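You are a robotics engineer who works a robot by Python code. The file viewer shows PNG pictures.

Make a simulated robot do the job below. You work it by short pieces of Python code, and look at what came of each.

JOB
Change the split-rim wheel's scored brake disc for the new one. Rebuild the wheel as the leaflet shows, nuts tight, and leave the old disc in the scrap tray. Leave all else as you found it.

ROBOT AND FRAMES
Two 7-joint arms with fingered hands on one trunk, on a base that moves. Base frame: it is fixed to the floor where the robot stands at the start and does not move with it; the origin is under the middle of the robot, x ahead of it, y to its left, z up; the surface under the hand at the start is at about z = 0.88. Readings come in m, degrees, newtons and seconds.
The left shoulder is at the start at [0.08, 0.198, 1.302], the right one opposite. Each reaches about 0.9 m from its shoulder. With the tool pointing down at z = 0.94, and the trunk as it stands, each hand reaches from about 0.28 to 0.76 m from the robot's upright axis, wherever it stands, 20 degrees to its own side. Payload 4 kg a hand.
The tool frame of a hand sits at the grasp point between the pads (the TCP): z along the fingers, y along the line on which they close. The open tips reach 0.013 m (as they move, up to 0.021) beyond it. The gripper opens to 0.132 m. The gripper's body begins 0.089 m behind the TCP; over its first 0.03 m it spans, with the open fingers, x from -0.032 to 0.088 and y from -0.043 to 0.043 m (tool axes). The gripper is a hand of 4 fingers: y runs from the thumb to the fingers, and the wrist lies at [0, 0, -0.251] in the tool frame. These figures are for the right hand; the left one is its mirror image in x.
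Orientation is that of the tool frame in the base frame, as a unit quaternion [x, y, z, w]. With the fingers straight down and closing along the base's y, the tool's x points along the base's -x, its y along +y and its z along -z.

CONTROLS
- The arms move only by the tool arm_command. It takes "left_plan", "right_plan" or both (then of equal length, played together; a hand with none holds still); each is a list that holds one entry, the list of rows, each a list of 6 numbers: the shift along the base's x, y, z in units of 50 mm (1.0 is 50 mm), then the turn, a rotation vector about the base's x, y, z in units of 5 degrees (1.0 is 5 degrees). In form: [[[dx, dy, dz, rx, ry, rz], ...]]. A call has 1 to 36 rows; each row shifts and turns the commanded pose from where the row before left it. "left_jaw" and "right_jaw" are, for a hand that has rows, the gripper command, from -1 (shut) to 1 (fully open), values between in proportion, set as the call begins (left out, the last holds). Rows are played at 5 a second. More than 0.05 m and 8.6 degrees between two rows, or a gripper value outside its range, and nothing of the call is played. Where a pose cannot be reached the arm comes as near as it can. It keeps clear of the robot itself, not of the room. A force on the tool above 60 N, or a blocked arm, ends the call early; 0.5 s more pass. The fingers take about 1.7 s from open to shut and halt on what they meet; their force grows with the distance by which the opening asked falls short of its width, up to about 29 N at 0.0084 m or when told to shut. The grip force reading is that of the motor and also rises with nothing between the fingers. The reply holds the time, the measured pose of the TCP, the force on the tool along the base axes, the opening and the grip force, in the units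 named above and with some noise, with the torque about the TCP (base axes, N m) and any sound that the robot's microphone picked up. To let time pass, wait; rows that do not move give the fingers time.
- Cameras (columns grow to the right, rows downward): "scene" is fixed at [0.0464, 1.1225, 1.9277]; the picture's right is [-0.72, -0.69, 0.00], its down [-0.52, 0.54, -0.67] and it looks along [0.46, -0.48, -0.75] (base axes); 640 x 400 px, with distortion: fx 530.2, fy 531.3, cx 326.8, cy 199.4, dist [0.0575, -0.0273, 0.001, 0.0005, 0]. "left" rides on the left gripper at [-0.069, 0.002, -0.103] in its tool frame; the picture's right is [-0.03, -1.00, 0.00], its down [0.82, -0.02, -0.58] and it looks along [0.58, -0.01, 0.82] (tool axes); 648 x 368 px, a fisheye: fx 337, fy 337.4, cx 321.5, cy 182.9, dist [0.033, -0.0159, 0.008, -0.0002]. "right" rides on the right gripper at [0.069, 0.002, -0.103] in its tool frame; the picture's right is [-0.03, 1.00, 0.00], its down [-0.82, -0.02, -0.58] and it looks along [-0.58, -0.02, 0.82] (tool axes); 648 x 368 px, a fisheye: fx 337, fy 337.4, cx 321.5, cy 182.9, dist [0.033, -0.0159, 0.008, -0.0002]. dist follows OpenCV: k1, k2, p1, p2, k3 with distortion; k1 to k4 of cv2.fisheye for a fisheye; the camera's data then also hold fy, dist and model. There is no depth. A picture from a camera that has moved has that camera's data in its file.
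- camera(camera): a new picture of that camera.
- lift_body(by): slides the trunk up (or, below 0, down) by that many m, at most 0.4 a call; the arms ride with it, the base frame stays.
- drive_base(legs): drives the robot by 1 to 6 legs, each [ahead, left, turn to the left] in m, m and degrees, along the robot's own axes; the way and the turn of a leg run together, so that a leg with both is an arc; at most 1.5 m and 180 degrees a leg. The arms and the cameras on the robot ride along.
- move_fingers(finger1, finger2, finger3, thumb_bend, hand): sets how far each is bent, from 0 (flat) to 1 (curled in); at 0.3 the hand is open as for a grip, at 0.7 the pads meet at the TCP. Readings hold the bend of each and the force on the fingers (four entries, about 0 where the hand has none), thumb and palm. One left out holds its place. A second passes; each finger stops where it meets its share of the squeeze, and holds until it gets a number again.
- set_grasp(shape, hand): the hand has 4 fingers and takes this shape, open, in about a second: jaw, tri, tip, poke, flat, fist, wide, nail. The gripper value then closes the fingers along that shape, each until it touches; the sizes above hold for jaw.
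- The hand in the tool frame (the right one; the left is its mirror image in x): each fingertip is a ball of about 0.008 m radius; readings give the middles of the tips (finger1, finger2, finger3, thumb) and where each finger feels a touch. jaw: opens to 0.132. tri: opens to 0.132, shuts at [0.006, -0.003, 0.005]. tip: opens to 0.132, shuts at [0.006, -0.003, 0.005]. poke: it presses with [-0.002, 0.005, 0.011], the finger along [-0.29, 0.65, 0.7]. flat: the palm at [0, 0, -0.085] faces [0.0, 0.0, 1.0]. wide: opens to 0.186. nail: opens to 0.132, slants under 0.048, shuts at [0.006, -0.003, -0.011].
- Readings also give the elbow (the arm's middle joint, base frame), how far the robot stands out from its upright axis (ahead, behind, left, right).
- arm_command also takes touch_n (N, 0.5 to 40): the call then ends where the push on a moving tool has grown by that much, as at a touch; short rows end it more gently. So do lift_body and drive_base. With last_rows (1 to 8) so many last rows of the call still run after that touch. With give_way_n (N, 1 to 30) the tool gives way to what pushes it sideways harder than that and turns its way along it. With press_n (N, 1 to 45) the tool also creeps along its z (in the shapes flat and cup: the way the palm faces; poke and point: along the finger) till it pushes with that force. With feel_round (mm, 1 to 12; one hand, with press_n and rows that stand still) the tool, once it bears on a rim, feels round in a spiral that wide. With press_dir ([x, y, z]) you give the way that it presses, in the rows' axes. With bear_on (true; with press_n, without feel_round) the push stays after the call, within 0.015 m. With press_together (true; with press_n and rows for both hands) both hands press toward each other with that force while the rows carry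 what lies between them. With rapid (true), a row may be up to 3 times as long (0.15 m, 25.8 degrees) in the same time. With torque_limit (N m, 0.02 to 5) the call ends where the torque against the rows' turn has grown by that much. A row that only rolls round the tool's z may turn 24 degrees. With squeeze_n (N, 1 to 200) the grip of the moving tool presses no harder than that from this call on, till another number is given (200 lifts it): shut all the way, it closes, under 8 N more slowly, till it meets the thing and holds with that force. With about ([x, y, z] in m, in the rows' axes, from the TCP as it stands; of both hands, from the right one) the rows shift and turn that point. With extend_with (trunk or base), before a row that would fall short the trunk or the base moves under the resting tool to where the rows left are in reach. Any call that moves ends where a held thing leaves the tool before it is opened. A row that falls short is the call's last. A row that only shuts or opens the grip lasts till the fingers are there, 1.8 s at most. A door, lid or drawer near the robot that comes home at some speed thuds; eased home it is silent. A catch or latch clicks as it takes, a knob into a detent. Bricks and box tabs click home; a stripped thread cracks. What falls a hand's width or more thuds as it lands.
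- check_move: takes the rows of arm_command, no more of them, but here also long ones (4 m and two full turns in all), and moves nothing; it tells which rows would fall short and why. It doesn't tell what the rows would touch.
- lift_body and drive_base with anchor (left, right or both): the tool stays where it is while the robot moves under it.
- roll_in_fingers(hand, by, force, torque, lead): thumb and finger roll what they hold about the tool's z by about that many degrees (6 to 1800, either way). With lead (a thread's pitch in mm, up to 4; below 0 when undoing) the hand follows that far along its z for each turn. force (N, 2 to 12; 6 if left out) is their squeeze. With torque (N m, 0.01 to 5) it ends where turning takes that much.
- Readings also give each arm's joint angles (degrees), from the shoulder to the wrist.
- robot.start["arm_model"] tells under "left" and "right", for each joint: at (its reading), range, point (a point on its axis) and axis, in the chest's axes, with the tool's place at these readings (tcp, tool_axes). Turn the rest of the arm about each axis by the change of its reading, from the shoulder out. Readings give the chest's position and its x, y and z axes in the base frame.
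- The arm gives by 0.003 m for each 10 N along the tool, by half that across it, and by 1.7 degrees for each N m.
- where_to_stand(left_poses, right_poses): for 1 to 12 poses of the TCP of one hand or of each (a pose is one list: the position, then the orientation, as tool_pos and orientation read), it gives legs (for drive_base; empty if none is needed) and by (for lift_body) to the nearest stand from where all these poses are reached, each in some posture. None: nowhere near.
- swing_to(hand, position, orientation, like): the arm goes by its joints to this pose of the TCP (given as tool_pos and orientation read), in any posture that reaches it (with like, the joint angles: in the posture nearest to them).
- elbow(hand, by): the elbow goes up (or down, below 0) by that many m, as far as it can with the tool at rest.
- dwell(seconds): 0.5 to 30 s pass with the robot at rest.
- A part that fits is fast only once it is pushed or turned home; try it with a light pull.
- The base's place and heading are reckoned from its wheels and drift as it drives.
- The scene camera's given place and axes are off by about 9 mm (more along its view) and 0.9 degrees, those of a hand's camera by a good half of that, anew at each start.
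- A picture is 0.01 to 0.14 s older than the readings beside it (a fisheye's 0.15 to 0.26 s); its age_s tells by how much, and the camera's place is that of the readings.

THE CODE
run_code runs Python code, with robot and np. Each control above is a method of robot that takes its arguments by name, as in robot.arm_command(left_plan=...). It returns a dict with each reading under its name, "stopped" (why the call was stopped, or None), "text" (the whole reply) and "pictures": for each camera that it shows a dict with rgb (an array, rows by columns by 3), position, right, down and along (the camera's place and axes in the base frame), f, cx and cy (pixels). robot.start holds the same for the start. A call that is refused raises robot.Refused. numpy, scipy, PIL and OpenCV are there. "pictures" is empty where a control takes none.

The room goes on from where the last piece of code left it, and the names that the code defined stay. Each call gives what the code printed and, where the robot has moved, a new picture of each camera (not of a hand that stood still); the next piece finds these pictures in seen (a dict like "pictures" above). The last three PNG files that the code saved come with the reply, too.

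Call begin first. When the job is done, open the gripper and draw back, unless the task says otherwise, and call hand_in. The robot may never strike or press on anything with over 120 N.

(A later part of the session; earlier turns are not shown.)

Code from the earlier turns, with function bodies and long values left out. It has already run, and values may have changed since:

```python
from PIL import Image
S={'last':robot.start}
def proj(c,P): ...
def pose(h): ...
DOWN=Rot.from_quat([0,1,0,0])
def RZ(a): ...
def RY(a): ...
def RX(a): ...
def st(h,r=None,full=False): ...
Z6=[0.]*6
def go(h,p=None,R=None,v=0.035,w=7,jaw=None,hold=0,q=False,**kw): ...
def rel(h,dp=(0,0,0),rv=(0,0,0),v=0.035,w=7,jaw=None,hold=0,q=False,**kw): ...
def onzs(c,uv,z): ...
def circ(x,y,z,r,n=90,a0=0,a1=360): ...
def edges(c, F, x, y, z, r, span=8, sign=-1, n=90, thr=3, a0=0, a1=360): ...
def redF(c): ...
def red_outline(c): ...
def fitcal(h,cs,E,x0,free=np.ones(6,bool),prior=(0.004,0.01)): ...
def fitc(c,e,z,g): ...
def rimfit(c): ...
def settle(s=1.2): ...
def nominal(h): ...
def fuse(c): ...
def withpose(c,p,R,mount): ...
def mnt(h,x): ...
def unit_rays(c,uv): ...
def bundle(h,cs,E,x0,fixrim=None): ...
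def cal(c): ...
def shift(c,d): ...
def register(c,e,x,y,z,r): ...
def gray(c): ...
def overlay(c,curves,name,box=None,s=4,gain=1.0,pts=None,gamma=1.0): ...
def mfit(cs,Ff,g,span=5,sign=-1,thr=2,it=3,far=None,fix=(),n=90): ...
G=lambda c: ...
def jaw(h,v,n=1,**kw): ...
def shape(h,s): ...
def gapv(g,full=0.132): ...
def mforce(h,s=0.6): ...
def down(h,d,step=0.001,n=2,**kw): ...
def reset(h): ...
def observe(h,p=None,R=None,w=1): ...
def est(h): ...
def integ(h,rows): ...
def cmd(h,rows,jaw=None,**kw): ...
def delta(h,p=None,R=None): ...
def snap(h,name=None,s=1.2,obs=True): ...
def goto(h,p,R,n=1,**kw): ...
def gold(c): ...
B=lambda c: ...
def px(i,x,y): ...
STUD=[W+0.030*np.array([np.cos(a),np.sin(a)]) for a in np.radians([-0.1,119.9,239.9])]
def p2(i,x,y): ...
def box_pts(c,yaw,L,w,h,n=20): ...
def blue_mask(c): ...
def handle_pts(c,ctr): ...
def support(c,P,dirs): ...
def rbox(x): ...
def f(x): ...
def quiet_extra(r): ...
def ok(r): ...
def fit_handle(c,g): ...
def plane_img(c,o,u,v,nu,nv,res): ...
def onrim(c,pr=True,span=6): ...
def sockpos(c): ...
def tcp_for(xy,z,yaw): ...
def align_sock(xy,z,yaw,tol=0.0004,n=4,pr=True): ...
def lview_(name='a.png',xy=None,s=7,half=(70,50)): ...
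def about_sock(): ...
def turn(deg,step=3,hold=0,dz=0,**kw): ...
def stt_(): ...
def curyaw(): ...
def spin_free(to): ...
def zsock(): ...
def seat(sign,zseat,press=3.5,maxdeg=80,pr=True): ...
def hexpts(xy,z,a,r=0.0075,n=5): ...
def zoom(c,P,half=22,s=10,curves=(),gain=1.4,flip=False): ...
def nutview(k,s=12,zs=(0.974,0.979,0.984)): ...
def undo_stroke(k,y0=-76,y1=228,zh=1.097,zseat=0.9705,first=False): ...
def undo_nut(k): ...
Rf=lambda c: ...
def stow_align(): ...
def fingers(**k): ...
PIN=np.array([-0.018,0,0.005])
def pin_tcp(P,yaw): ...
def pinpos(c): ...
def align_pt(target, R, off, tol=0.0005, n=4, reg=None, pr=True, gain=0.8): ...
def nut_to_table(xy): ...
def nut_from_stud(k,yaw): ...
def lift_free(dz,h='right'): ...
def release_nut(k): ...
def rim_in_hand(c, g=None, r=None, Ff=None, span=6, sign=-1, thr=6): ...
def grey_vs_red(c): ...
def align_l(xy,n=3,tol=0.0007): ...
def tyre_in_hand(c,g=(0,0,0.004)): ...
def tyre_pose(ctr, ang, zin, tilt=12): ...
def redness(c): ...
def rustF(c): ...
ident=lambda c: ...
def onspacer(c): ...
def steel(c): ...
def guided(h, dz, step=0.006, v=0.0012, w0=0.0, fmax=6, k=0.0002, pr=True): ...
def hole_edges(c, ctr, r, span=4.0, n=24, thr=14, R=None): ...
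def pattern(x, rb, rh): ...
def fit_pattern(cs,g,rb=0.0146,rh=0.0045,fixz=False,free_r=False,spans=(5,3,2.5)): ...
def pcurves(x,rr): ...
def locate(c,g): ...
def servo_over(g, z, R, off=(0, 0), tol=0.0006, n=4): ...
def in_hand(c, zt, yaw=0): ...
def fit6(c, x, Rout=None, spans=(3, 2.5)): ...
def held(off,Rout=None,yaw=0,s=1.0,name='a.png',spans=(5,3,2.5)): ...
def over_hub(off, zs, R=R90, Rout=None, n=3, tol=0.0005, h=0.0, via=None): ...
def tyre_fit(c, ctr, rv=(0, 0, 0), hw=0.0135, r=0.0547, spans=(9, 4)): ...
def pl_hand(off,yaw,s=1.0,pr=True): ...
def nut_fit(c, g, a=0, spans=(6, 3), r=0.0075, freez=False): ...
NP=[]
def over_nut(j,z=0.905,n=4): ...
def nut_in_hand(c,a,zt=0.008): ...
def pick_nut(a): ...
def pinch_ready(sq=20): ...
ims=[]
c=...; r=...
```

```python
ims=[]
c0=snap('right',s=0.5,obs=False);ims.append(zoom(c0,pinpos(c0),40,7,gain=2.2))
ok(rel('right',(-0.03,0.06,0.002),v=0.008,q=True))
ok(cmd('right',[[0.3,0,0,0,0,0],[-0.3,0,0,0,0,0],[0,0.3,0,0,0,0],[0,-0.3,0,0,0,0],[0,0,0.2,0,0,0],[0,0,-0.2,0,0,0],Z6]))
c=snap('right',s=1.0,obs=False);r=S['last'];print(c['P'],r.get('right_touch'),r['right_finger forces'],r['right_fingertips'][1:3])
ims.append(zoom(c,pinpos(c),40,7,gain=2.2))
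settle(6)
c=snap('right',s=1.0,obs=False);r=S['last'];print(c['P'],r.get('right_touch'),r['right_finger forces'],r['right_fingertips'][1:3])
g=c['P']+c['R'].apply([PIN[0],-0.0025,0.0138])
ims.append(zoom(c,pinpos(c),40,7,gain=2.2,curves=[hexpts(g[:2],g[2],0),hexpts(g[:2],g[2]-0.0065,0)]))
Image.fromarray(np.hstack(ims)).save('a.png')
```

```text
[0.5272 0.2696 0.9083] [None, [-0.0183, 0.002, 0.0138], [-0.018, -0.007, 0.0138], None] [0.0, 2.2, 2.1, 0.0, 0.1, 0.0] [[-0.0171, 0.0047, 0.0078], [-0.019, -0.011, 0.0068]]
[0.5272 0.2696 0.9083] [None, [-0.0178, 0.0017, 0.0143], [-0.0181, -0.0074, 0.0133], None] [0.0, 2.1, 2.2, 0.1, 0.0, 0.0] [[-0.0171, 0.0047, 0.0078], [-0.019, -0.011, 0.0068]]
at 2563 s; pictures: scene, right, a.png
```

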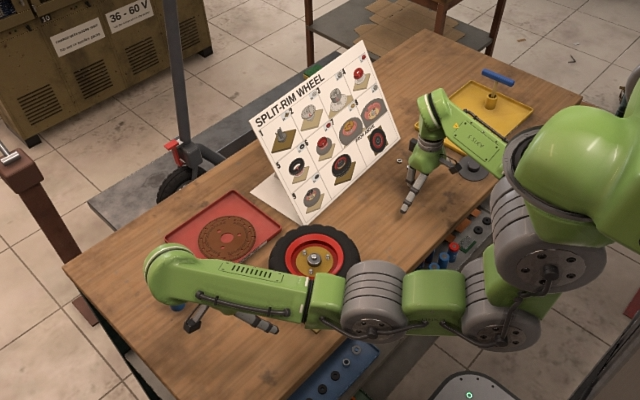

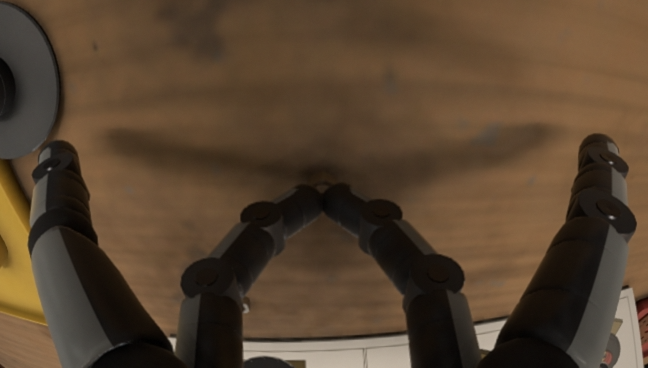

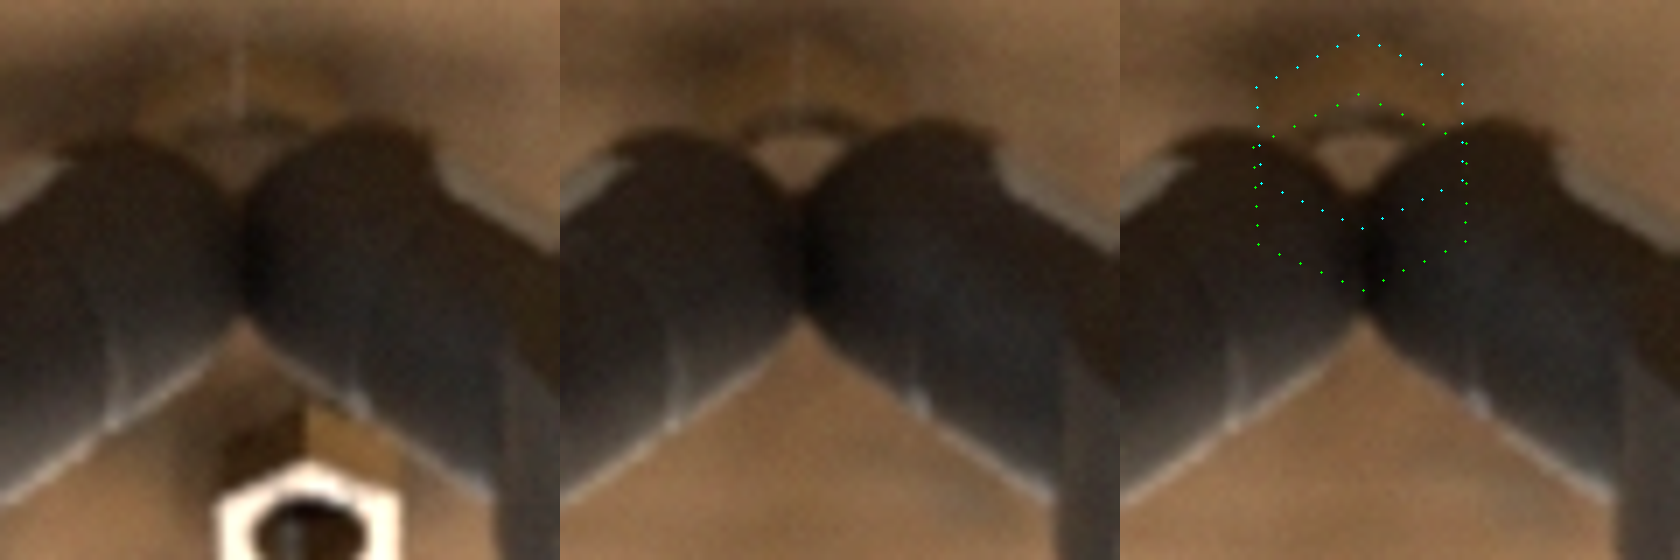

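```python
NOFF=np.array([-0.018,-0.0025,0.0138+0.0065])   # middle of the nut's underside
def nut_tcp(k,z,yaw):
    R=RZ(yaw)*DOWN;return np.array([*STUD[k],z])-R.apply(NOFF),R
def nut_pics(c,k,yaw,name='a.png'):
    g=c['P']+c['R'].apply(NOFF)
    a=zoom(c,g,40,9,gain=2.0,curves=[hexpts(g[:2],g[2]+0.0065,yaw),hexpts(g[:2],g[2],yaw),circ(*STUD[k],0.9774,0.003,16)])
    cl=onrim(snap('left',s=0),pr=False);o=np.array([*STUD[k],0.982]);u,v=proj(cl,[o])[0];u=int(round(u));v=int(round(v))
    b=overlay(cl,[hexpts(g[:2],g[2],yaw,n=1),np.array([[*STUD[k],z] for z in np.arange(0.966,0.998,0.002)])],None,(u-30,v-30,u+30,v+30),12,gain=1.6)[::-1,::-1]
    im=np.hstack([a,b])
    if name: Image.fromarray(im).save(name)
    return im
ok(go('right',[0.54,0.41,0.915],DOWN,v=0.015,q=True))
ok(go('right',[0.54,0.43,1.022],DOWN,v=0.012,q=True))
p,R=nut_tcp(0,1.0,0);ok(go('right',p,R,v=0.015,q=True))
p,R=nut_tcp(0,0.9815,0);ok(go('right',p,R,v=0.004,touch_n=2,q=True))
c,e=align_pt([*STUD[0],0.9815],R,NOFF,tol=0.0004,gain=0.7)
st('right');print(S['last'].get('right_touch'))
nut_pics(c,0,0);
```

```text
> stopped in row 5 (right hand): the held thing left the tool; the commanded pose is now the measured one
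Traceback (most recent call last):
  File "code149", line 15, in <module>
    p,R=nut_tcp(0,0.9815,0);ok(go('right',p,R,v=0.004,touch_n=2,q=True))
                            ~~^^^^^^^^^^^^^^^^^^^^^^^^^^^^^^^^^^^^^^^^^^
  File "code30", line 9, in ok
    if r['stopped'] or 'out of reach' in r['text']: raise RuntimeError('unexpected: '+str(r['stopped']))
                                                    ^^^^^^^^^^^^^^^^^^^^^^^^^^^^^^^^^^^^^^^^^^^^^^^^^^^^
RuntimeError: unexpected: stopped in row 5 (right hand): the held thing left the tool; the commanded pose is now the measured one
at 2573 s; pictures: scene, right
```

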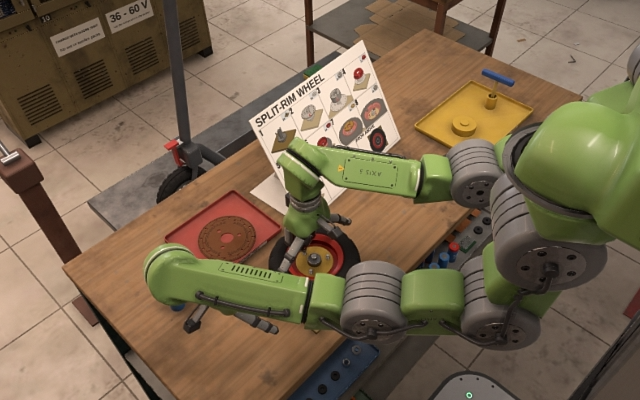

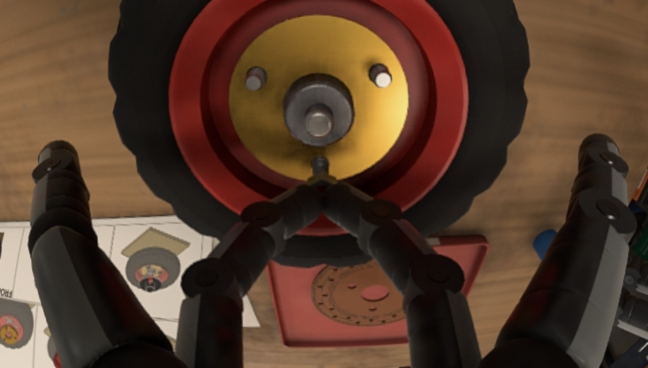

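```python
c=onrim(snap('right',s=0.8));st('right',full=True);print(S['last'].get('right_touch'),S['last'].get('sound'))
nut_pics(c,0,0);
```

```text
reg [-0.38  0.32 -0.03] 59 0.038 TCP [0.5534 0.6559 1.0033]
t=2574 R p=[0.5538 0.6555 1.0036] yaw=-0.1 z=[ 0.002  0.004 -1.   ] F=[-0.2, 0.4, 0.4] M=[0.01, 0.0, 0.02] gap=0.1916 grip=0.9 ff=[0.0, 0.0, 2.0, 0.0, 0.0, 0.1] q=[-43.9, 37.7, 16.2, 48.7, 134.4, 127.9, 87.5] elb=[0.3297, 0.4413, 1.2263] tips=[[0.0182, 0.104, -0.0127], [-0.0181, 0.0039, 0.0088], [-0.019, -0.011, 0.0068], [0.0192, -0.1034, -0.0128]] bend=[0.0, 0.7, 0.68, 0.26]
[None, None, [-0.0189, -0.0073, 0.0131], None] None
at 2574 s; pictures: scene, a.png
```

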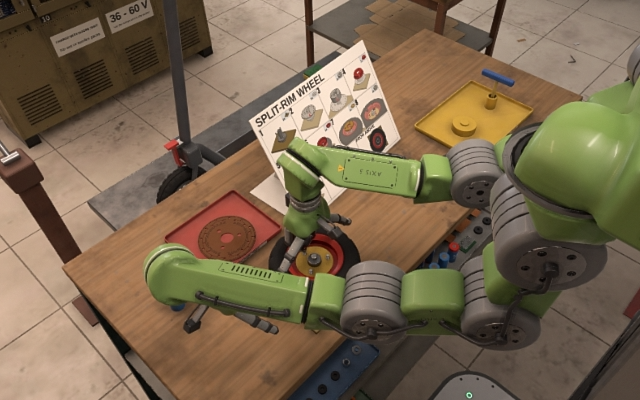

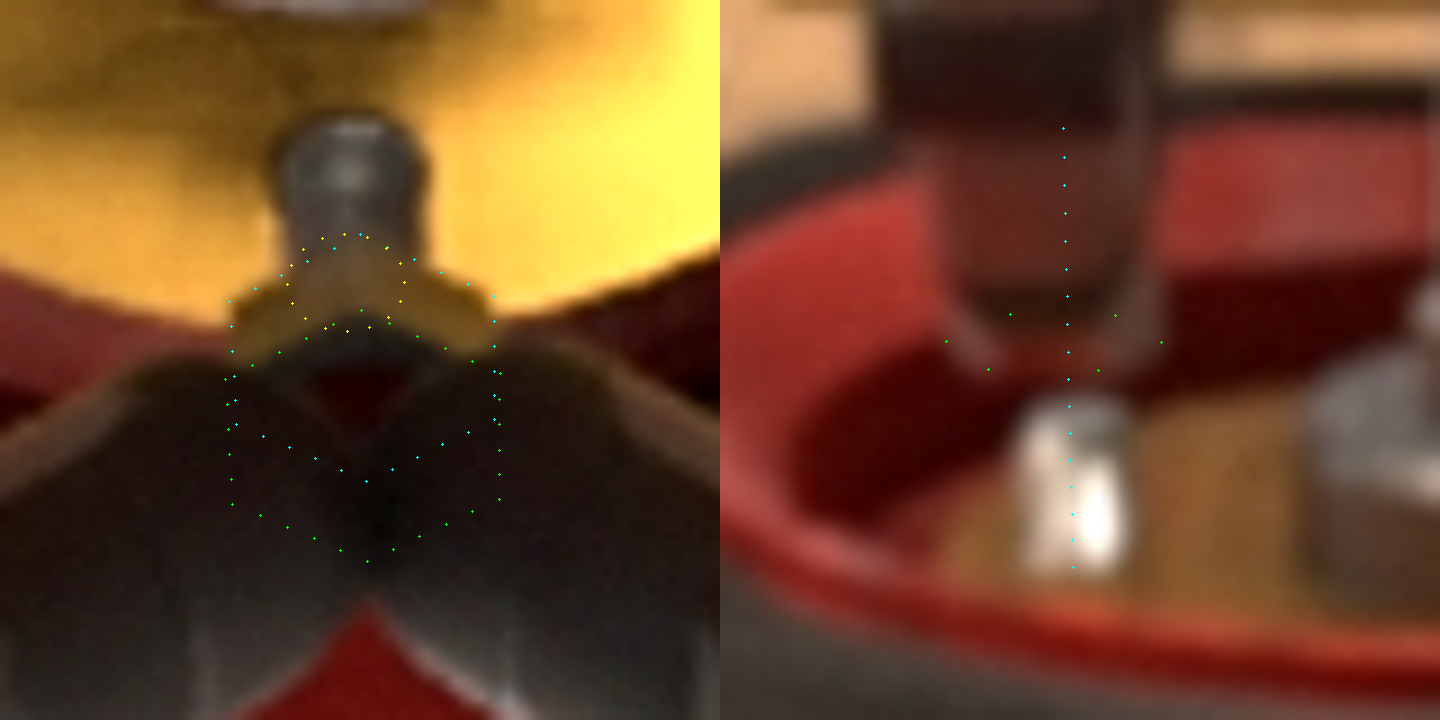

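```python
q=c['P']+c['R'].apply(NOFF);e=np.r_[STUD[0],0.9800]-q;print(q,e*1000)
r=rel('right',[e[0]*0.85,e[1]*0.85,e[2]],v=0.001,q=True);print(r['stopped'])
for i in range(3):
    c=onrim(snap('right',s=0.8),pr=False);q=c['P']+c['R'].apply(NOFF);e=np.r_[STUD[0],0.9795]-q;print(q,(e*1000).round(2))
    if np.linalg.norm(e[:2])<0.0005: break
    r=rel('right',[e[0]*0.7,e[1]*0.7,0],q=True)
st('right')
nut_pics(c,0,0);
```

```text
[0.5715 0.6535 0.983 ] [-0.9335 -0.8708 -2.9966]
None
[0.5706 0.6526 0.9797] [-0.05 -0.01 -0.19]
t=2576 R p=[0.5528 0.6545 0.9999] yaw=0.0 z=[ 0.002  0.004 -1.   ] F=[-0.2, -0.4, 0.5] M=[0.01, 0.02, 0.01] gap=0.1916 grip=1.0 ff=[0.0, 0.0, 2.0, 0.0, 0.0, 0.0]
at 2576 s; pictures: scene, right, a.png
```

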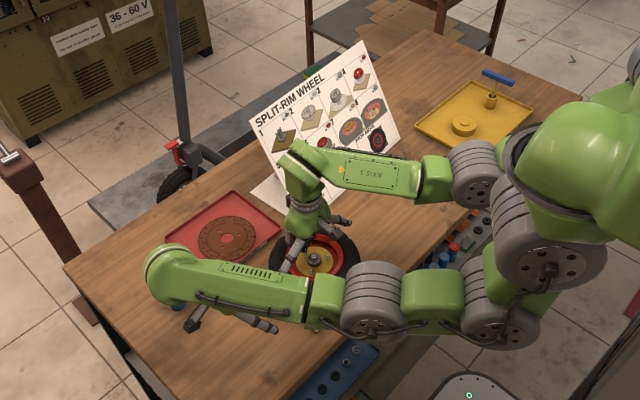

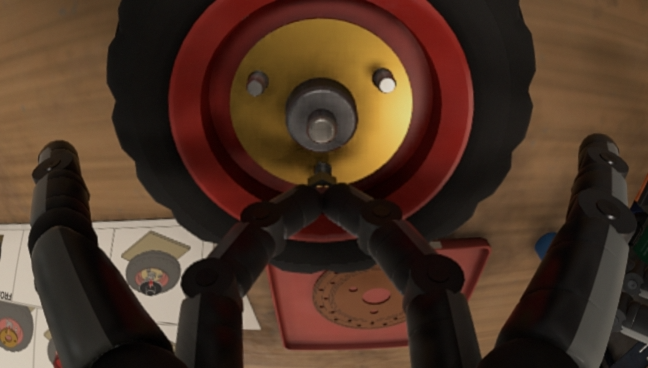

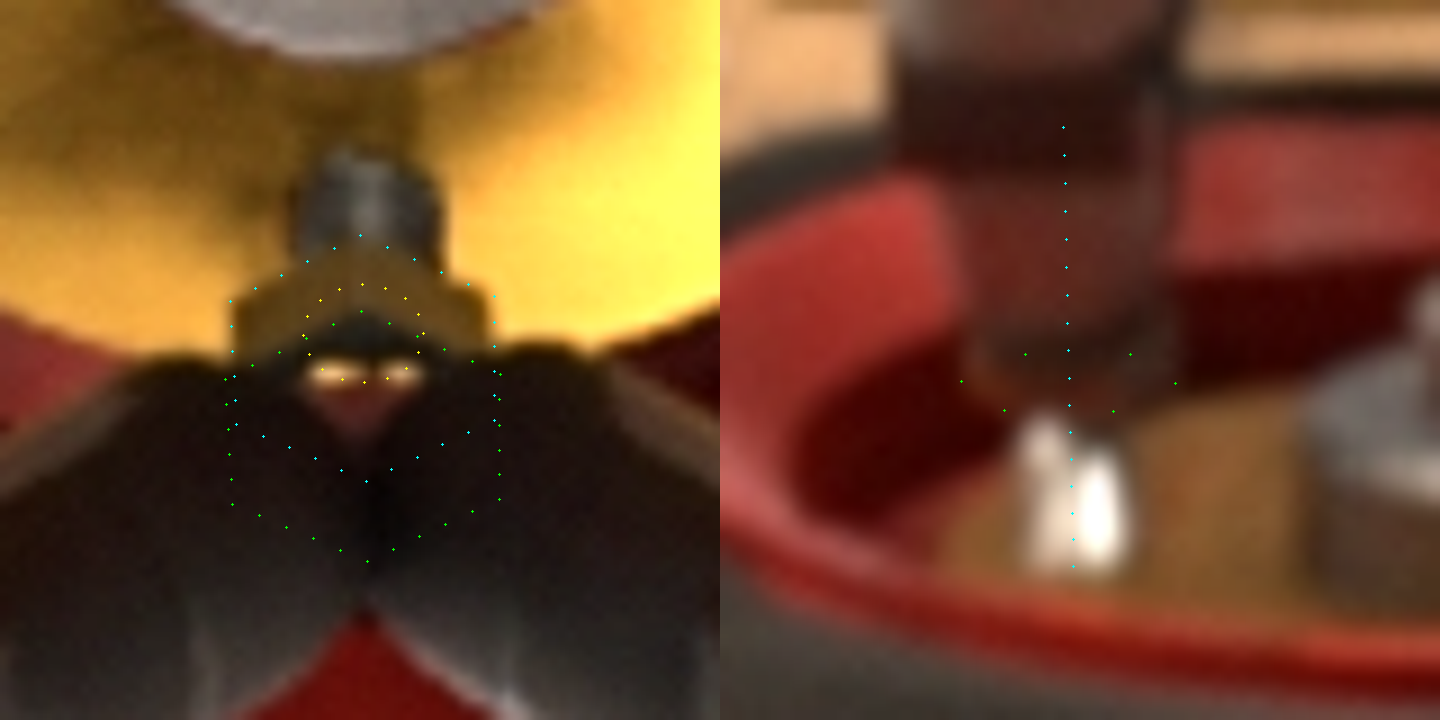

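```python
rel('right',[0,0.0003,0],q=True)
for i in range(3):
    r=down('right',0.013,0.0006,1.3)
    if not (r['stopped'] and 'left the tool' in r['stopped']): break
c=onrim(snap('right',s=0.8,obs=False));q=c['P']+c['R'].apply(NOFF);print('nut underside',q,c['F'],S['last'].get('right_touch'))
nut_pics(c,0,0);
```

```text
> stopped in row 11 (right hand): the force on the tool changed by as much as was asked; the commanded pose now lies on the row's line, as far along as the tool got
t=2579 R p=[0.5517 0.6534 0.9947] yaw=0.0 z=[ 0.     0.004 -1.   ] F=[0.1, 1.1, 0.4] M=[0.03, 0.02, -0.02] gap=0.1916 grip=1.5 ff=[0.0, 2.6, 0.0, 0.1, 0.0, 0.0] STOP=stopped in row 11 (right hand): the force on the tool changed by as much as was asked; the commanded pose now lies on the row's line, as far along as the tool got
reg [-0.35  0.99 -0.64] 59 0.05 TCP [0.5518 0.6548 0.9948]
nut underside [0.5698 0.6524 0.9745] [-0.29  0.84 -0.51] None
at 2580 s; pictures: scene, right, a.png
```

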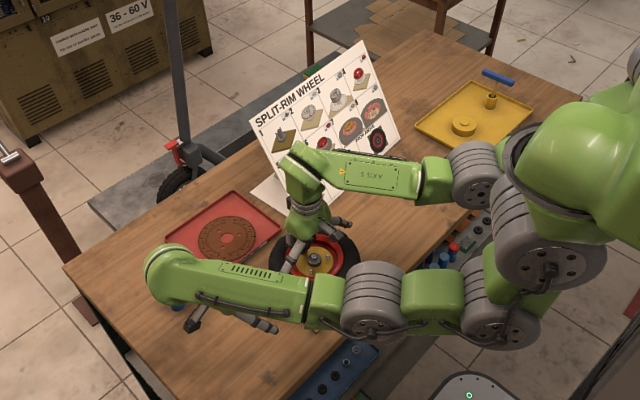

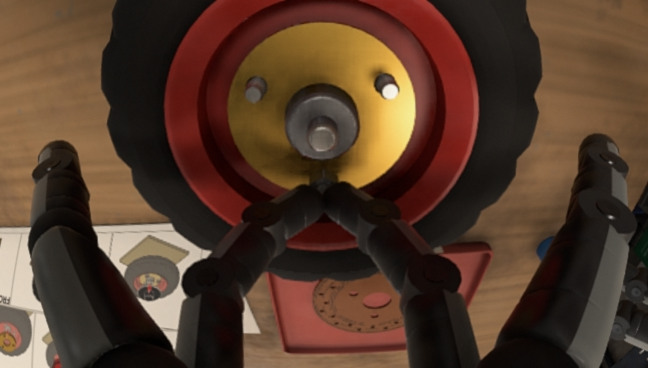

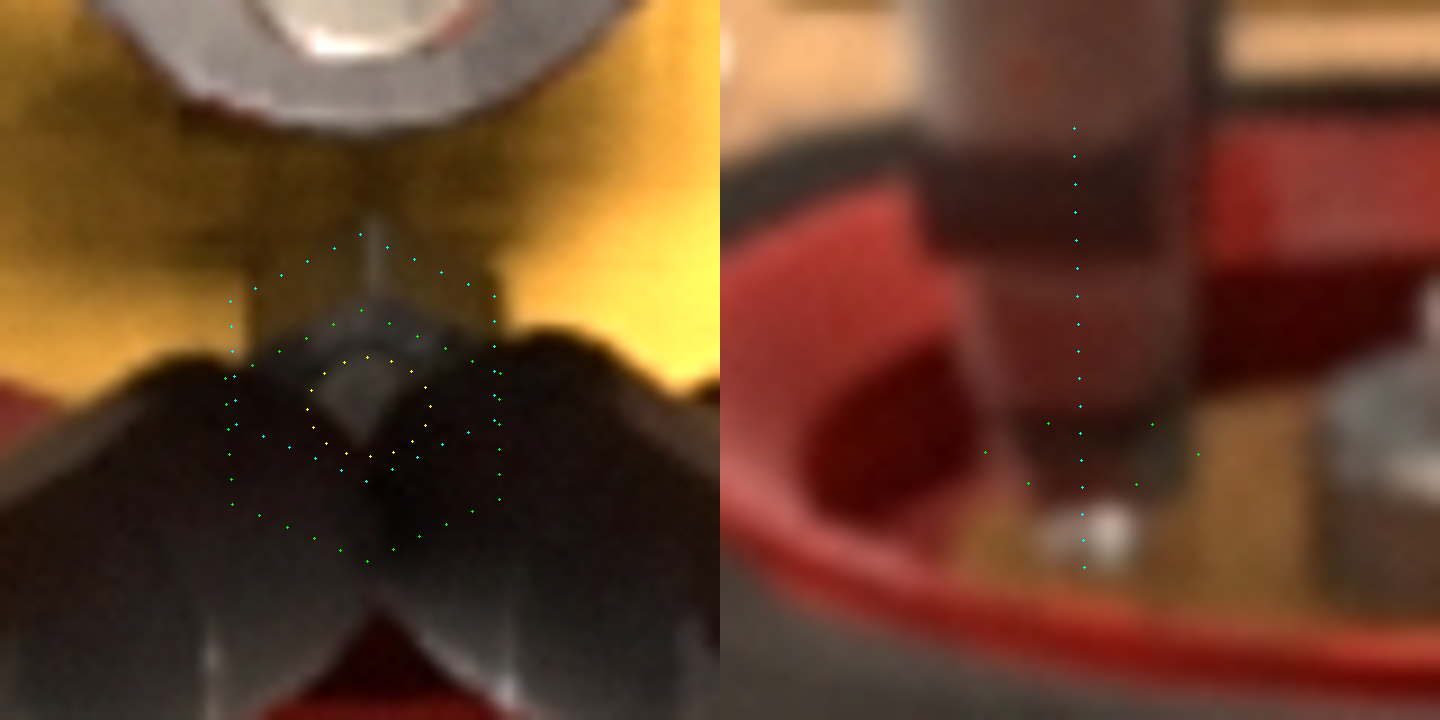

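```python
fingers(finger2=0.655,finger3=0.655);r=settle(0.6);st('right')
lift_free(0.012)
ok(rel('right',(0,0,1.025-pose('right')[0][2]),v=0.006,q=True))
c=onrim(snap('right','nut0_on',s=0.8))
a=zoom(c,[*STUD[0],0.978],30,12,gain=1.5,curves=[hexpts(STUD[0],0.979,0),circ(*STUD[0],0.9774,0.003,16)])
Image.fromarray(a).save('a.png');Image.fromarray(nutview(0)).resize((720,960)).save('b.png')
```

```text
[0.0, 0.64, 0.65, 0.25] [[0.0182, 0.104, -0.0127], [-0.0185, 0.0167, 0.0059], [-0.0184, -0.0156, 0.0049], [0.0192, -0.1034, -0.0128]] [0.0, 0.0, 0.1, 0.1, 0.0, 0.0] 0.1914
t=2582 R p=[0.5516 0.6533 0.9951] yaw=-0.1 z=[ 0.002  0.004 -1.   ] F=[0.2, 0.0, -0.1] M=[0.01, 0.0, 0.01] gap=0.1915 grip=0.0 ff=[0.1, 0.0, 0.0, 0.1, 0.1, 0.1]
reg [-1.02  0.2   0.35] 60 0.053 TCP [0.5521 0.6541 1.0253]
at 2585 s; pictures: scene, right, a.png, b.png
```

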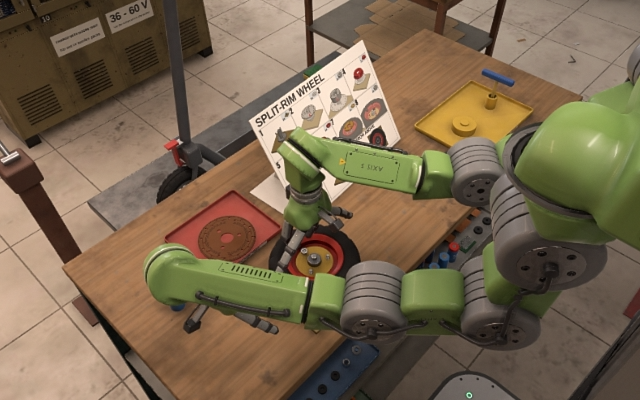

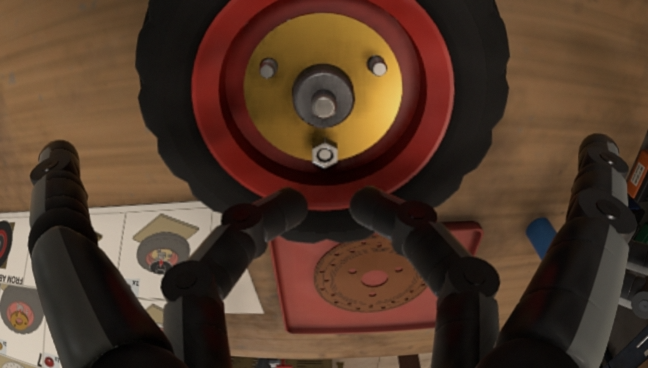

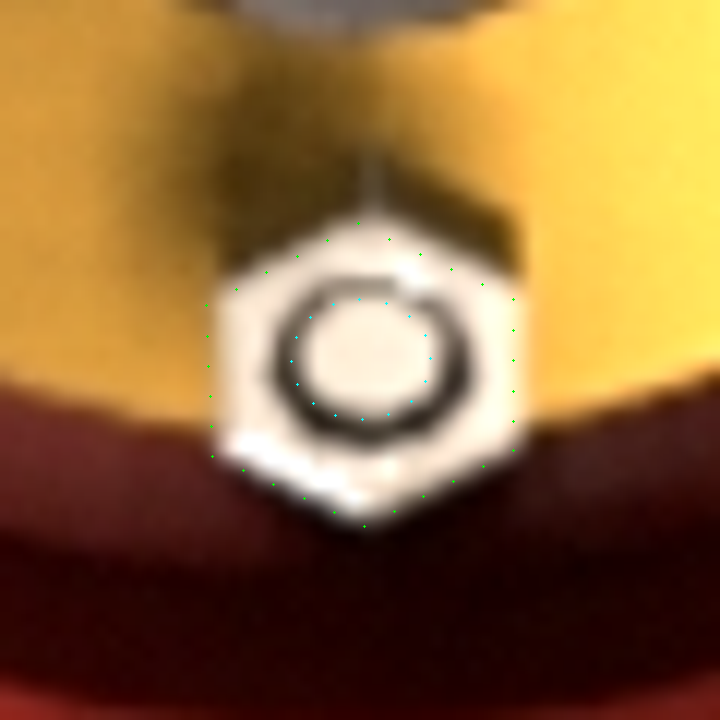

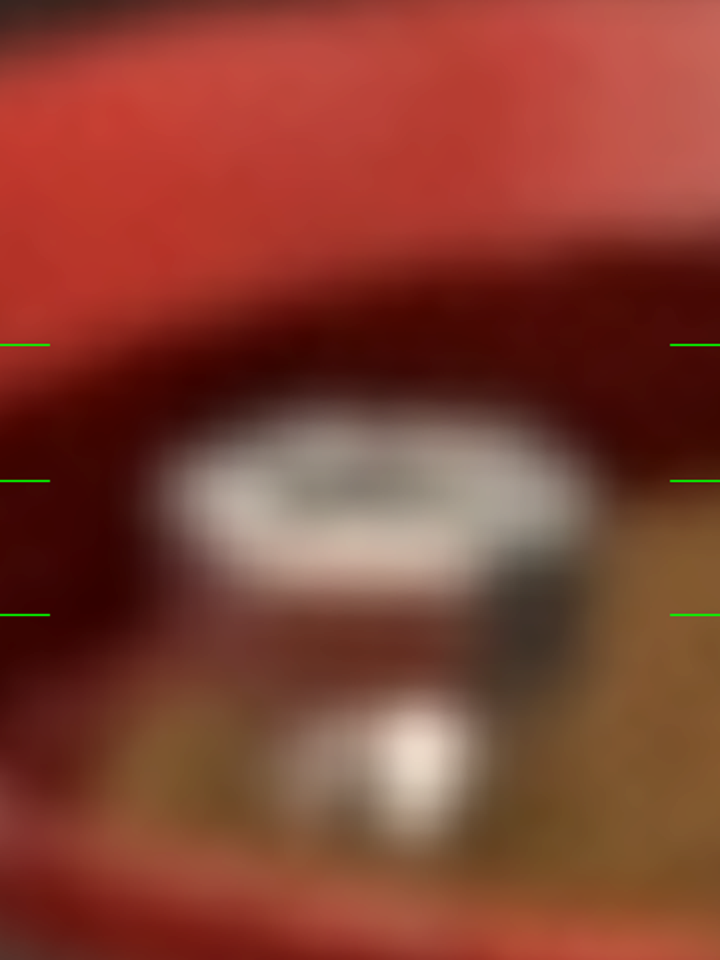

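```python
def grab_nut(j,sq=10,steps=(0.69,0.702,0.702)):
    c,o=over_nut(j,n=3)
    ok(rel('right',(0,0,-0.010),v=0.003,touch_n=2.5,q=True))
    r=down('right',0.014,0.0006,1.3)
    ok(rel('right',(0,0,0.0003),q=True))
    c=snap('right',s=0.5,obs=False);ims=[zoom(c,pinpos(c),35,7,gain=2.0)];o=nut_fit(c,o[0],o[1]);print(c['P'],c['F'],'nut in tool',c['R'].inv().apply(o[0]-c['P']))
    for b in steps:
        fingers(finger2=b,finger3=b);c=snap('right',s=0.6,obs=False);r=S['last'];print(b,c['P'],r['right_mean force'],r.get('right_touch'),r['right_finger forces'])
    ims.append(zoom(c,pinpos(c),35,7,gain=2.0))
    for i in range(3):
        r=rel('right',(0,0,0.003),v=0.0008,hold=1,q=True)
        c=snap('right',s=1.0,obs=False);r=S['last'];print(c['P'],r['right_mean force'],r.get('right_touch'),r['right_finger forces'],r['right_fingertips'][1:3])
        if i!=1: ims.append(zoom(c,pinpos(c),35,7,gain=2.2))
    Image.fromarray(np.hstack(ims)).save('a.png');return c
ok(go('right',[0.55,0.43,1.03],DOWN,q=True))
ok(go('right',[0.58,0.25,0.97],DOWN,q=True))
jaw('right',None,1,squeeze_n=10);fingers(finger1=0,thumb_bend=0,finger2=.655,finger3=.655)
c=grab_nut(1)
```

```text
[0.0, 0.65, 0.65, 0.14] [[0.0182, 0.104, -0.0127], [-0.0189, 0.0167, 0.0057], [-0.0184, -0.0156, 0.0049], [0.0187, -0.1012, -0.011]] [0.0, 0.0, 0.1, 0.0, 0.0, 0.0] 0.19
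  nut (array([0.609 , 0.2111, 0.887 ]), np.float64(0.15335338562260514), 0.059, 30) err [  0.66  -0.76 -17.79]
  nut (array([0.6089, 0.2111, 0.887 ]), np.float64(0.8395465463969832), 0.045, 30) err [  0.28  -0.62 -18.14]
  nut (array([0.6095, 0.2117, 0.887 ]), np.float64(1.6007524905085357), 0.072, 30) err [  0.53   0.2  -19.27]
   > stopped in row 14 (right hand): the force on the tool changed by as much as was asked; the commanded pose now lies on the row's line, as far along as the tool got
t=2603 R p=[0.5927 0.2102 0.8954] yaw=0.9 z=[ 0.002 -0.002 -1.   ] F=[-0.4, 0.2, 0.7] M=[0.0, 0.01, 0.0] gap=0.1923 grip=0.4 ff=[0.1, 0.7, 0.5, 0.0, 0.1, 0.0] STOP=stopped in row 14 (right hand): the force on the tool changed by as much as was asked; the commanded pose now lies on the row's line, as far along as the tool got
   > stopped in row 1 (right hand): the held thing left the tool; the commanded pose is now the measured one
Traceback (most recent call last):
  File "code154", line 18, in <module>
    c=grab_nut(1)
  File "code154", line 5, in grab_nut
    ok(rel('right',(0,0,0.0003),q=True))
    ~~^^^^^^^^^^^^^^^^^^^^^^^^^^^^^^^^^^
  File "code30", line 9, in ok
    if r['stopped'] or 'out of reach' in r['text']: raise RuntimeError('unexpected: '+str(r['stopped']))
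                                                    ^^^^^^^^^^^^^^^^^^^^^^^^^^^^^^^^^^^^^^^^^^^^^^^^^^^^
RuntimeError: unexpected: stopped in row 1 (right hand): the held thing left the tool; the commanded pose is now the measured one
at 2604 s; pictures: scene, right
```

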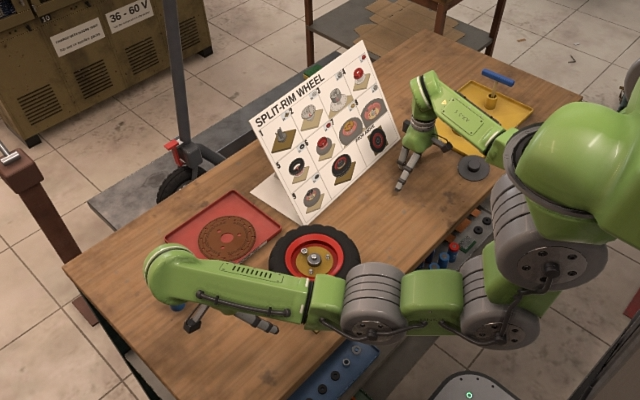

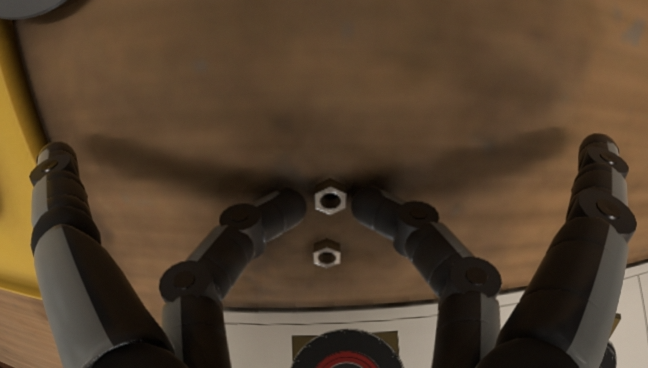

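```python
def close_nut(o,steps=(0.69,0.702,0.702)):
    c=snap('right',s=0.5,obs=False);ims=[zoom(c,pinpos(c),35,7,gain=2.0)];o=nut_fit(c,o[0],o[1]);print(c['P'],c['F'],'nut in tool',c['R'].inv().apply(o[0]-c['P']))
    for b in steps:
        fingers(finger2=b,finger3=b);c=snap('right',s=0.6,obs=False);r=S['last'];print(b,c['P'],r['right_mean force'],r.get('right_touch'),r['right_finger forces'])
    ims.append(zoom(c,pinpos(c),35,7,gain=2.0))
    for i in range(3):
        r=rel('right',(0,0,0.003),v=0.0008,hold=1,q=True)
        c=snap('right',s=1.0,obs=False);r=S['last'];print(c['P'],r['right_mean force'],r.get('right_touch'),r['right_finger forces'],r['right_fingertips'][1:3])
        if i!=1: ims.append(zoom(c,pinpos(c),35,7,gain=2.2))
    Image.fromarray(np.hstack(ims)).save('a.png');return c
c=close_nut(NP[1])
```

```text
[0.5921 0.2098 0.8944] [ 0.1  -0.07 -0.16] nut in tool [-0.0171  0.0008  0.0074]
[0.0, 0.67, 0.67, 0.2] [[0.0182, 0.104, -0.0127], [-0.0174, 0.0116, 0.0065], [-0.0184, -0.0129, 0.0055], [0.0181, -0.1041, -0.0134]] [0.0, 1.8, 2.3, 0.1, 0.0, 0.0] 0.1921
0.69 [0.592  0.2109 0.8962] [-0.1, -0.48, 2.6] [None, [-0.0174, 0.0069, 0.0085], [-0.0172, -0.0066, 0.0102], None] [0.0, 2.3, 3.2, 0.0, 0.0, 0.0]
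[0.0, 0.68, 0.68, 0.21] [[0.0182, 0.104, -0.0127], [-0.0174, 0.0116, 0.0065], [-0.0183, -0.0107, 0.0061], [0.0181, -0.1041, -0.0134]] [0.0, 3.9, 4.1, 0.1, 0.0, 0.1] 0.1921
0.702 [0.592  0.2111 0.8962] [-0.16, 0.01, 2.87] [None, [-0.0182, 0.0072, 0.0086], [-0.0179, -0.0057, 0.0084], None] [0.0, 4.0, 4.1, 0.0, 0.0, 0.0]
[0.0, 0.68, 0.67, 0.21] [[0.0182, 0.104, -0.0127], [-0.018, 0.0103, 0.0055], [-0.0182, -0.0129, 0.0059], [0.0181, -0.1041, -0.0134]] [0.0, 3.2, 2.6, 0.1, 0.1, 0.0] 0.1919
0.702 [0.5919 0.2112 0.8954] [0.31, 0.63, 2.24] [None, [-0.0185, 0.0046, 0.009], [-0.0176, -0.0075, 0.0091], None] [0.0, 3.2, 2.4, 0.0, 0.0, 0.0]
[0.5911 0.2099 0.899 ] [-0.03, -0.01, 1.91] [None, [-0.0186, 0.004, 0.0118], [-0.018, -0.009, 0.0122], None] [0.1, 1.3, 1.7, 0.0, 0.0, 0.0] [[-0.0178, 0.0062, 0.0051], [-0.0177, -0.0113, 0.0051]]
   > stopped in row 4 (right hand): the held thing left the tool; the commanded pose is now the measured one
[0.5921 0.2102 0.8992] [0.31, 0.12, 0.29] None [0.0, 0.1, 0.2, 0.1, 0.0, 0.0] [[-0.0182, 0.009, 0.0043], [-0.0185, -0.0105, 0.0049]]
[0.5935 0.2091 0.9022] [0.17, 0.02, -0.11] None [0.0, 0.1, 0.0, 0.1, 0.1, 0.1] [[-0.0182, 0.009, 0.0043], [-0.0185, -0.0105, 0.0049]]
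at 2616 s; pictures: scene, right, a.png
```

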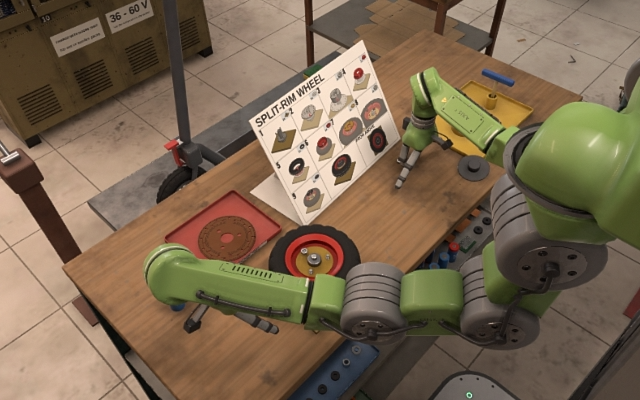

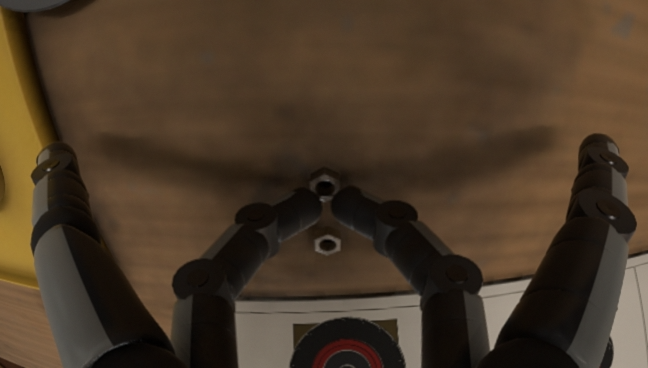

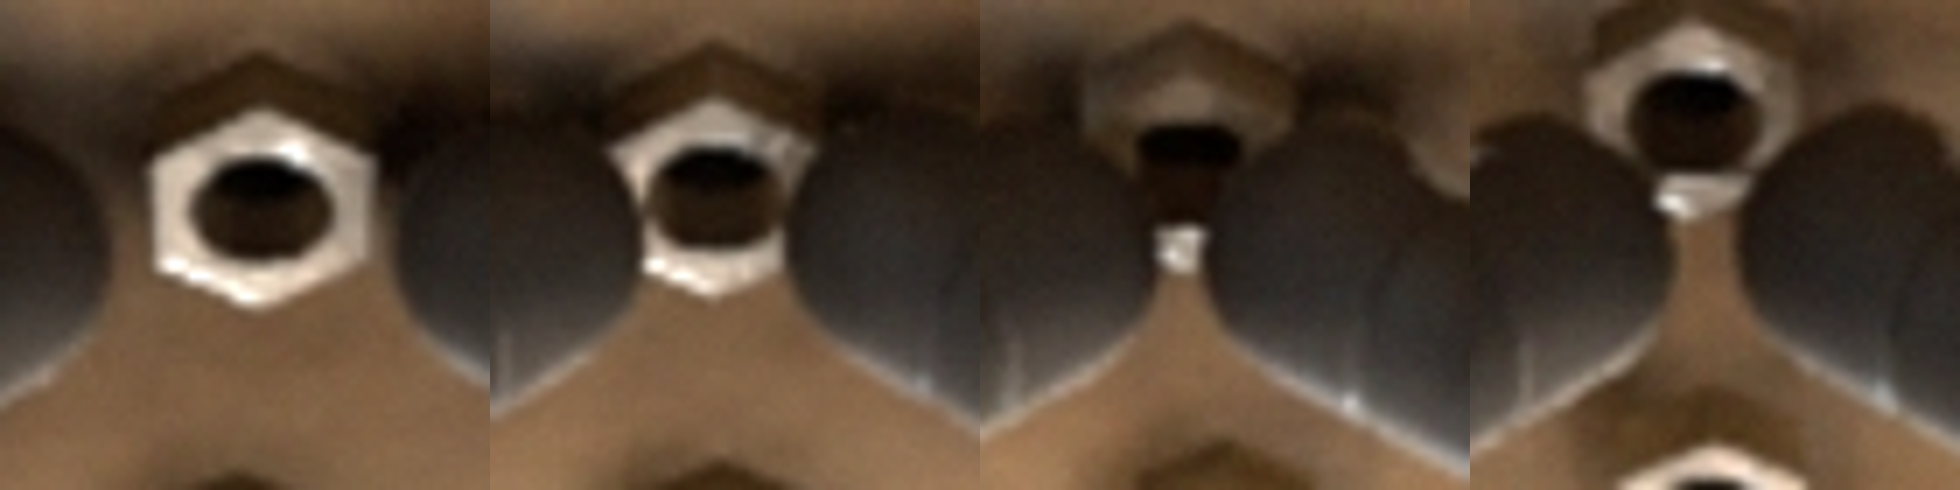

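```python
def touch_nut(j):
    fingers(finger2=.655,finger3=.655)
    c=snap('right',s=0.6);o=nut_fit(c,NP[j][0],NP[j][1],spans=(8,4,3));NP[j]=o
    c,o=over_nut(j,n=3)
    lift_free(-0.010)
    for i in range(2):
        r=down('right',0.014,0.0006,1.3)
        if not (r['stopped'] and 'left the tool' in r['stopped']): break
    return o
lift_free(0.008)
o=touch_nut(1)
c=close_nut(o,steps=(0.70,0.722,0.722))
```

```text
[0.0, 0.66, 0.66, 0.2] [[0.0182, 0.104, -0.0127], [-0.0178, 0.015, 0.0052], [-0.0174, -0.0161, 0.0046], [0.0181, -0.1041, -0.0134]] [0.0, 0.0, 0.0, 0.0, 0.1, 0.0] 0.1923
  nut (array([0.6096, 0.2089, 0.887 ]), np.float64(1.4828699704980146), 0.091, 30) err [  0.42   0.19 -18.49]
   > stopped in row 11 (right hand): the force on the tool changed by as much as was asked; the commanded pose now lies on the row's line, as far along as the tool got
t=2624 R p=[0.5914 0.2088 0.8937] yaw=1.4 z=[ 0.    -0.004 -1.   ] F=[0.1, -0.3, 0.6] M=[-0.01, 0.0, -0.01] gap=0.1923 grip=0.2 ff=[0.0, 0.1, 0.1, 0.0, 0.1, 0.0] STOP=stopped in row 11 (right hand): the force on the tool changed by as much as was asked; the commanded pose now lies on the row's line, as far along as the tool got
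[0.592  0.2088 0.8943] [-0.13 -0.07  0.2 ] nut in tool [-0.0186 -0.0005  0.0073]
[0.0, 0.67, 0.67, 0.2] [[0.0182, 0.104, -0.0127], [-0.0186, 0.0135, 0.006], [-0.0179, -0.012, 0.0066], [0.0181, -0.1041, -0.0134]] [0.0, 2.9, 1.9, 0.1, 0.0, 0.0] 0.1924
0.7 [0.5912 0.2089 0.8968] [-0.56, 0.41, 4.0] [None, [-0.0184, 0.0089, 0.0128], [-0.0176, -0.0064, 0.0108], None] [0.1, 3.9, 3.0, 0.1, 0.0, 0.0]
[0.0, 0.67, 0.67, 0.21] [[0.0182, 0.104, -0.0127], [-0.0177, 0.0115, 0.0067], [-0.0178, -0.0113, 0.0066], [0.0181, -0.1041, -0.0134]] [0.0, 4.2, 4.0, 0.0, 0.1, 0.1] 0.1924
0.722 [0.5913 0.2088 0.8964] [-0.45, 0.13, 3.55] [None, [-0.0186, 0.0075, 0.0099], [-0.0173, -0.0065, 0.0097], None] [0.0, 4.2, 4.1, 0.0, 0.0, 0.0]
[0.0, 0.66, 0.68, 0.21] [[0.0182, 0.104, -0.0127], [-0.0179, 0.0141, 0.0063], [-0.0177, -0.0105, 0.0061], [0.0181, -0.1041, -0.0134]] [0.0, 2.7, 2.8, 0.0, 0.0, 0.0] 0.1924
0.722 [0.5911 0.2085 0.8955] [0.82, -0.64, 2.23] [None, [-0.0185, 0.0087, 0.0106], [-0.0171, -0.0048, 0.0089], None] [0.0, 2.7, 2.7, 0.0, 0.1, 0.0]
[0.5915 0.2078 0.8985] [0.31, -0.77, 2.06] [None, [-0.0189, 0.0129, 0.013], [-0.0178, 0.0, 0.0114], None] [0.0, 1.6, 2.4, 0.0, 0.0, 0.0] [[-0.0181, 0.0142, 0.005], [-0.0178, -0.0027, 0.0026]]
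[0.5909 0.209  0.9009] [0.09, -0.25, -0.23] [None, [-0.0187, 0.013, 0.0141], [-0.0191, 0.001, 0.0115], None] [0.1, 1.4, 1.2, 0.0, 0.0, 0.0] [[-0.0181, 0.015, 0.005], [-0.0184, -0.0021, 0.0026]]
[0.5906 0.2075 0.9037] [-0.08, 0.02, -0.09] [None, [-0.0183, 0.0125, 0.0138], [-0.0189, 0.0009, 0.0113], None] [0.1, 1.2, 1.2, 0.0, 0.0, 0.0] [[-0.0181, 0.015, 0.005], [-0.0184, -0.0021, 0.0026]]
at 2635 s; pictures: scene, a.png
```

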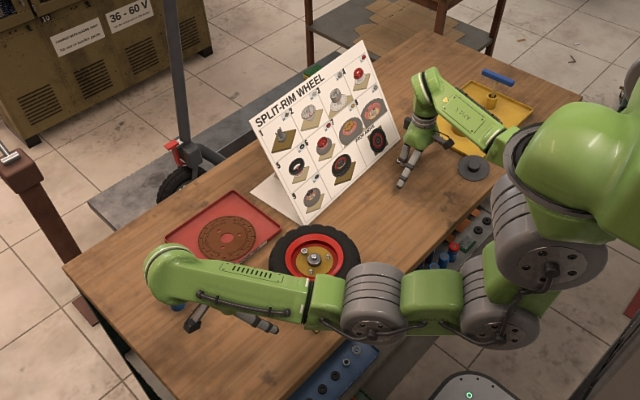

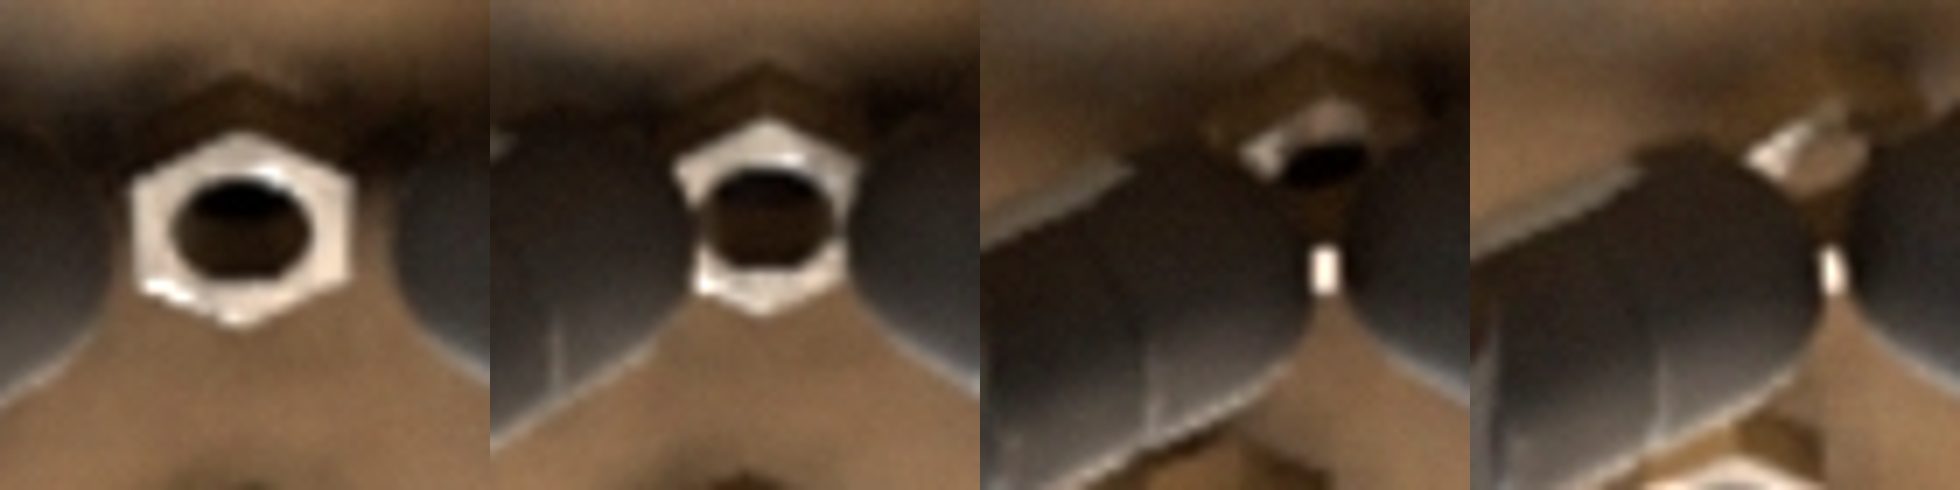

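```python
def nut_model(top,tilt,ang=0):
    # hexagon outlines (tool axes) of a nut whose +y side hangs lower by tilt degrees
    Rn=RX(tilt)*RZ(ang);h=hexpts((0,0),0,0);top=np.array(top)
    bore=circ(0,0,0,0.004,20)
    return [top+Rn.apply(h),top+Rn.apply(h+[0,0,0.0065]),top+Rn.apply(bore)],top+Rn.apply([0,0,0.0065])
def show_nut(c,top,tilt,half=30,s=11,gain=2.2,extra=()):
    cv,und=nut_model(top,tilt);return zoom(c,c['P']+c['R'].apply(top),half,s,gain=gain,curves=[c['P']+c['R'].apply(x) for x in cv]+list(extra))
r=rel('right',(-0.05,0.07,0.003),v=0.008,q=True);print(r['stopped'])
r=cmd('right',[[0.3,0,0,0,0,0],[-0.3,0,0,0,0,0],[0,0.3,0,0,0,0],[0,-0.3,0,0,0,0],[0,0,0.2,0,0,0],[0,0,-0.2,0,0,0],Z6]);print(r['stopped'])
c=snap('right',s=4.0,obs=False);r=S['last'];print(c['P'],r.get('right_touch'),r['right_finger forces'],r['right_fingertips'][1:3])
NT=np.array([-0.0186,0.0066,0.0115])
Image.fromarray(np.hstack([zoom(c,c['P']+c['R'].apply(NT),30,11,gain=2.2),show_nut(c,NT,11)])).save('a.png')
```

```text
None
None
[0.5401 0.2798 0.9074] [None, [-0.0192, 0.0143, 0.0146], [-0.0185, 0.0013, 0.0105], None] [0.0, 1.2, 1.2, 0.0, 0.0, 0.1] [[-0.0181, 0.015, 0.005], [-0.0184, -0.0021, 0.0026]]
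at 2643 s; pictures: scene, right, a.png
```

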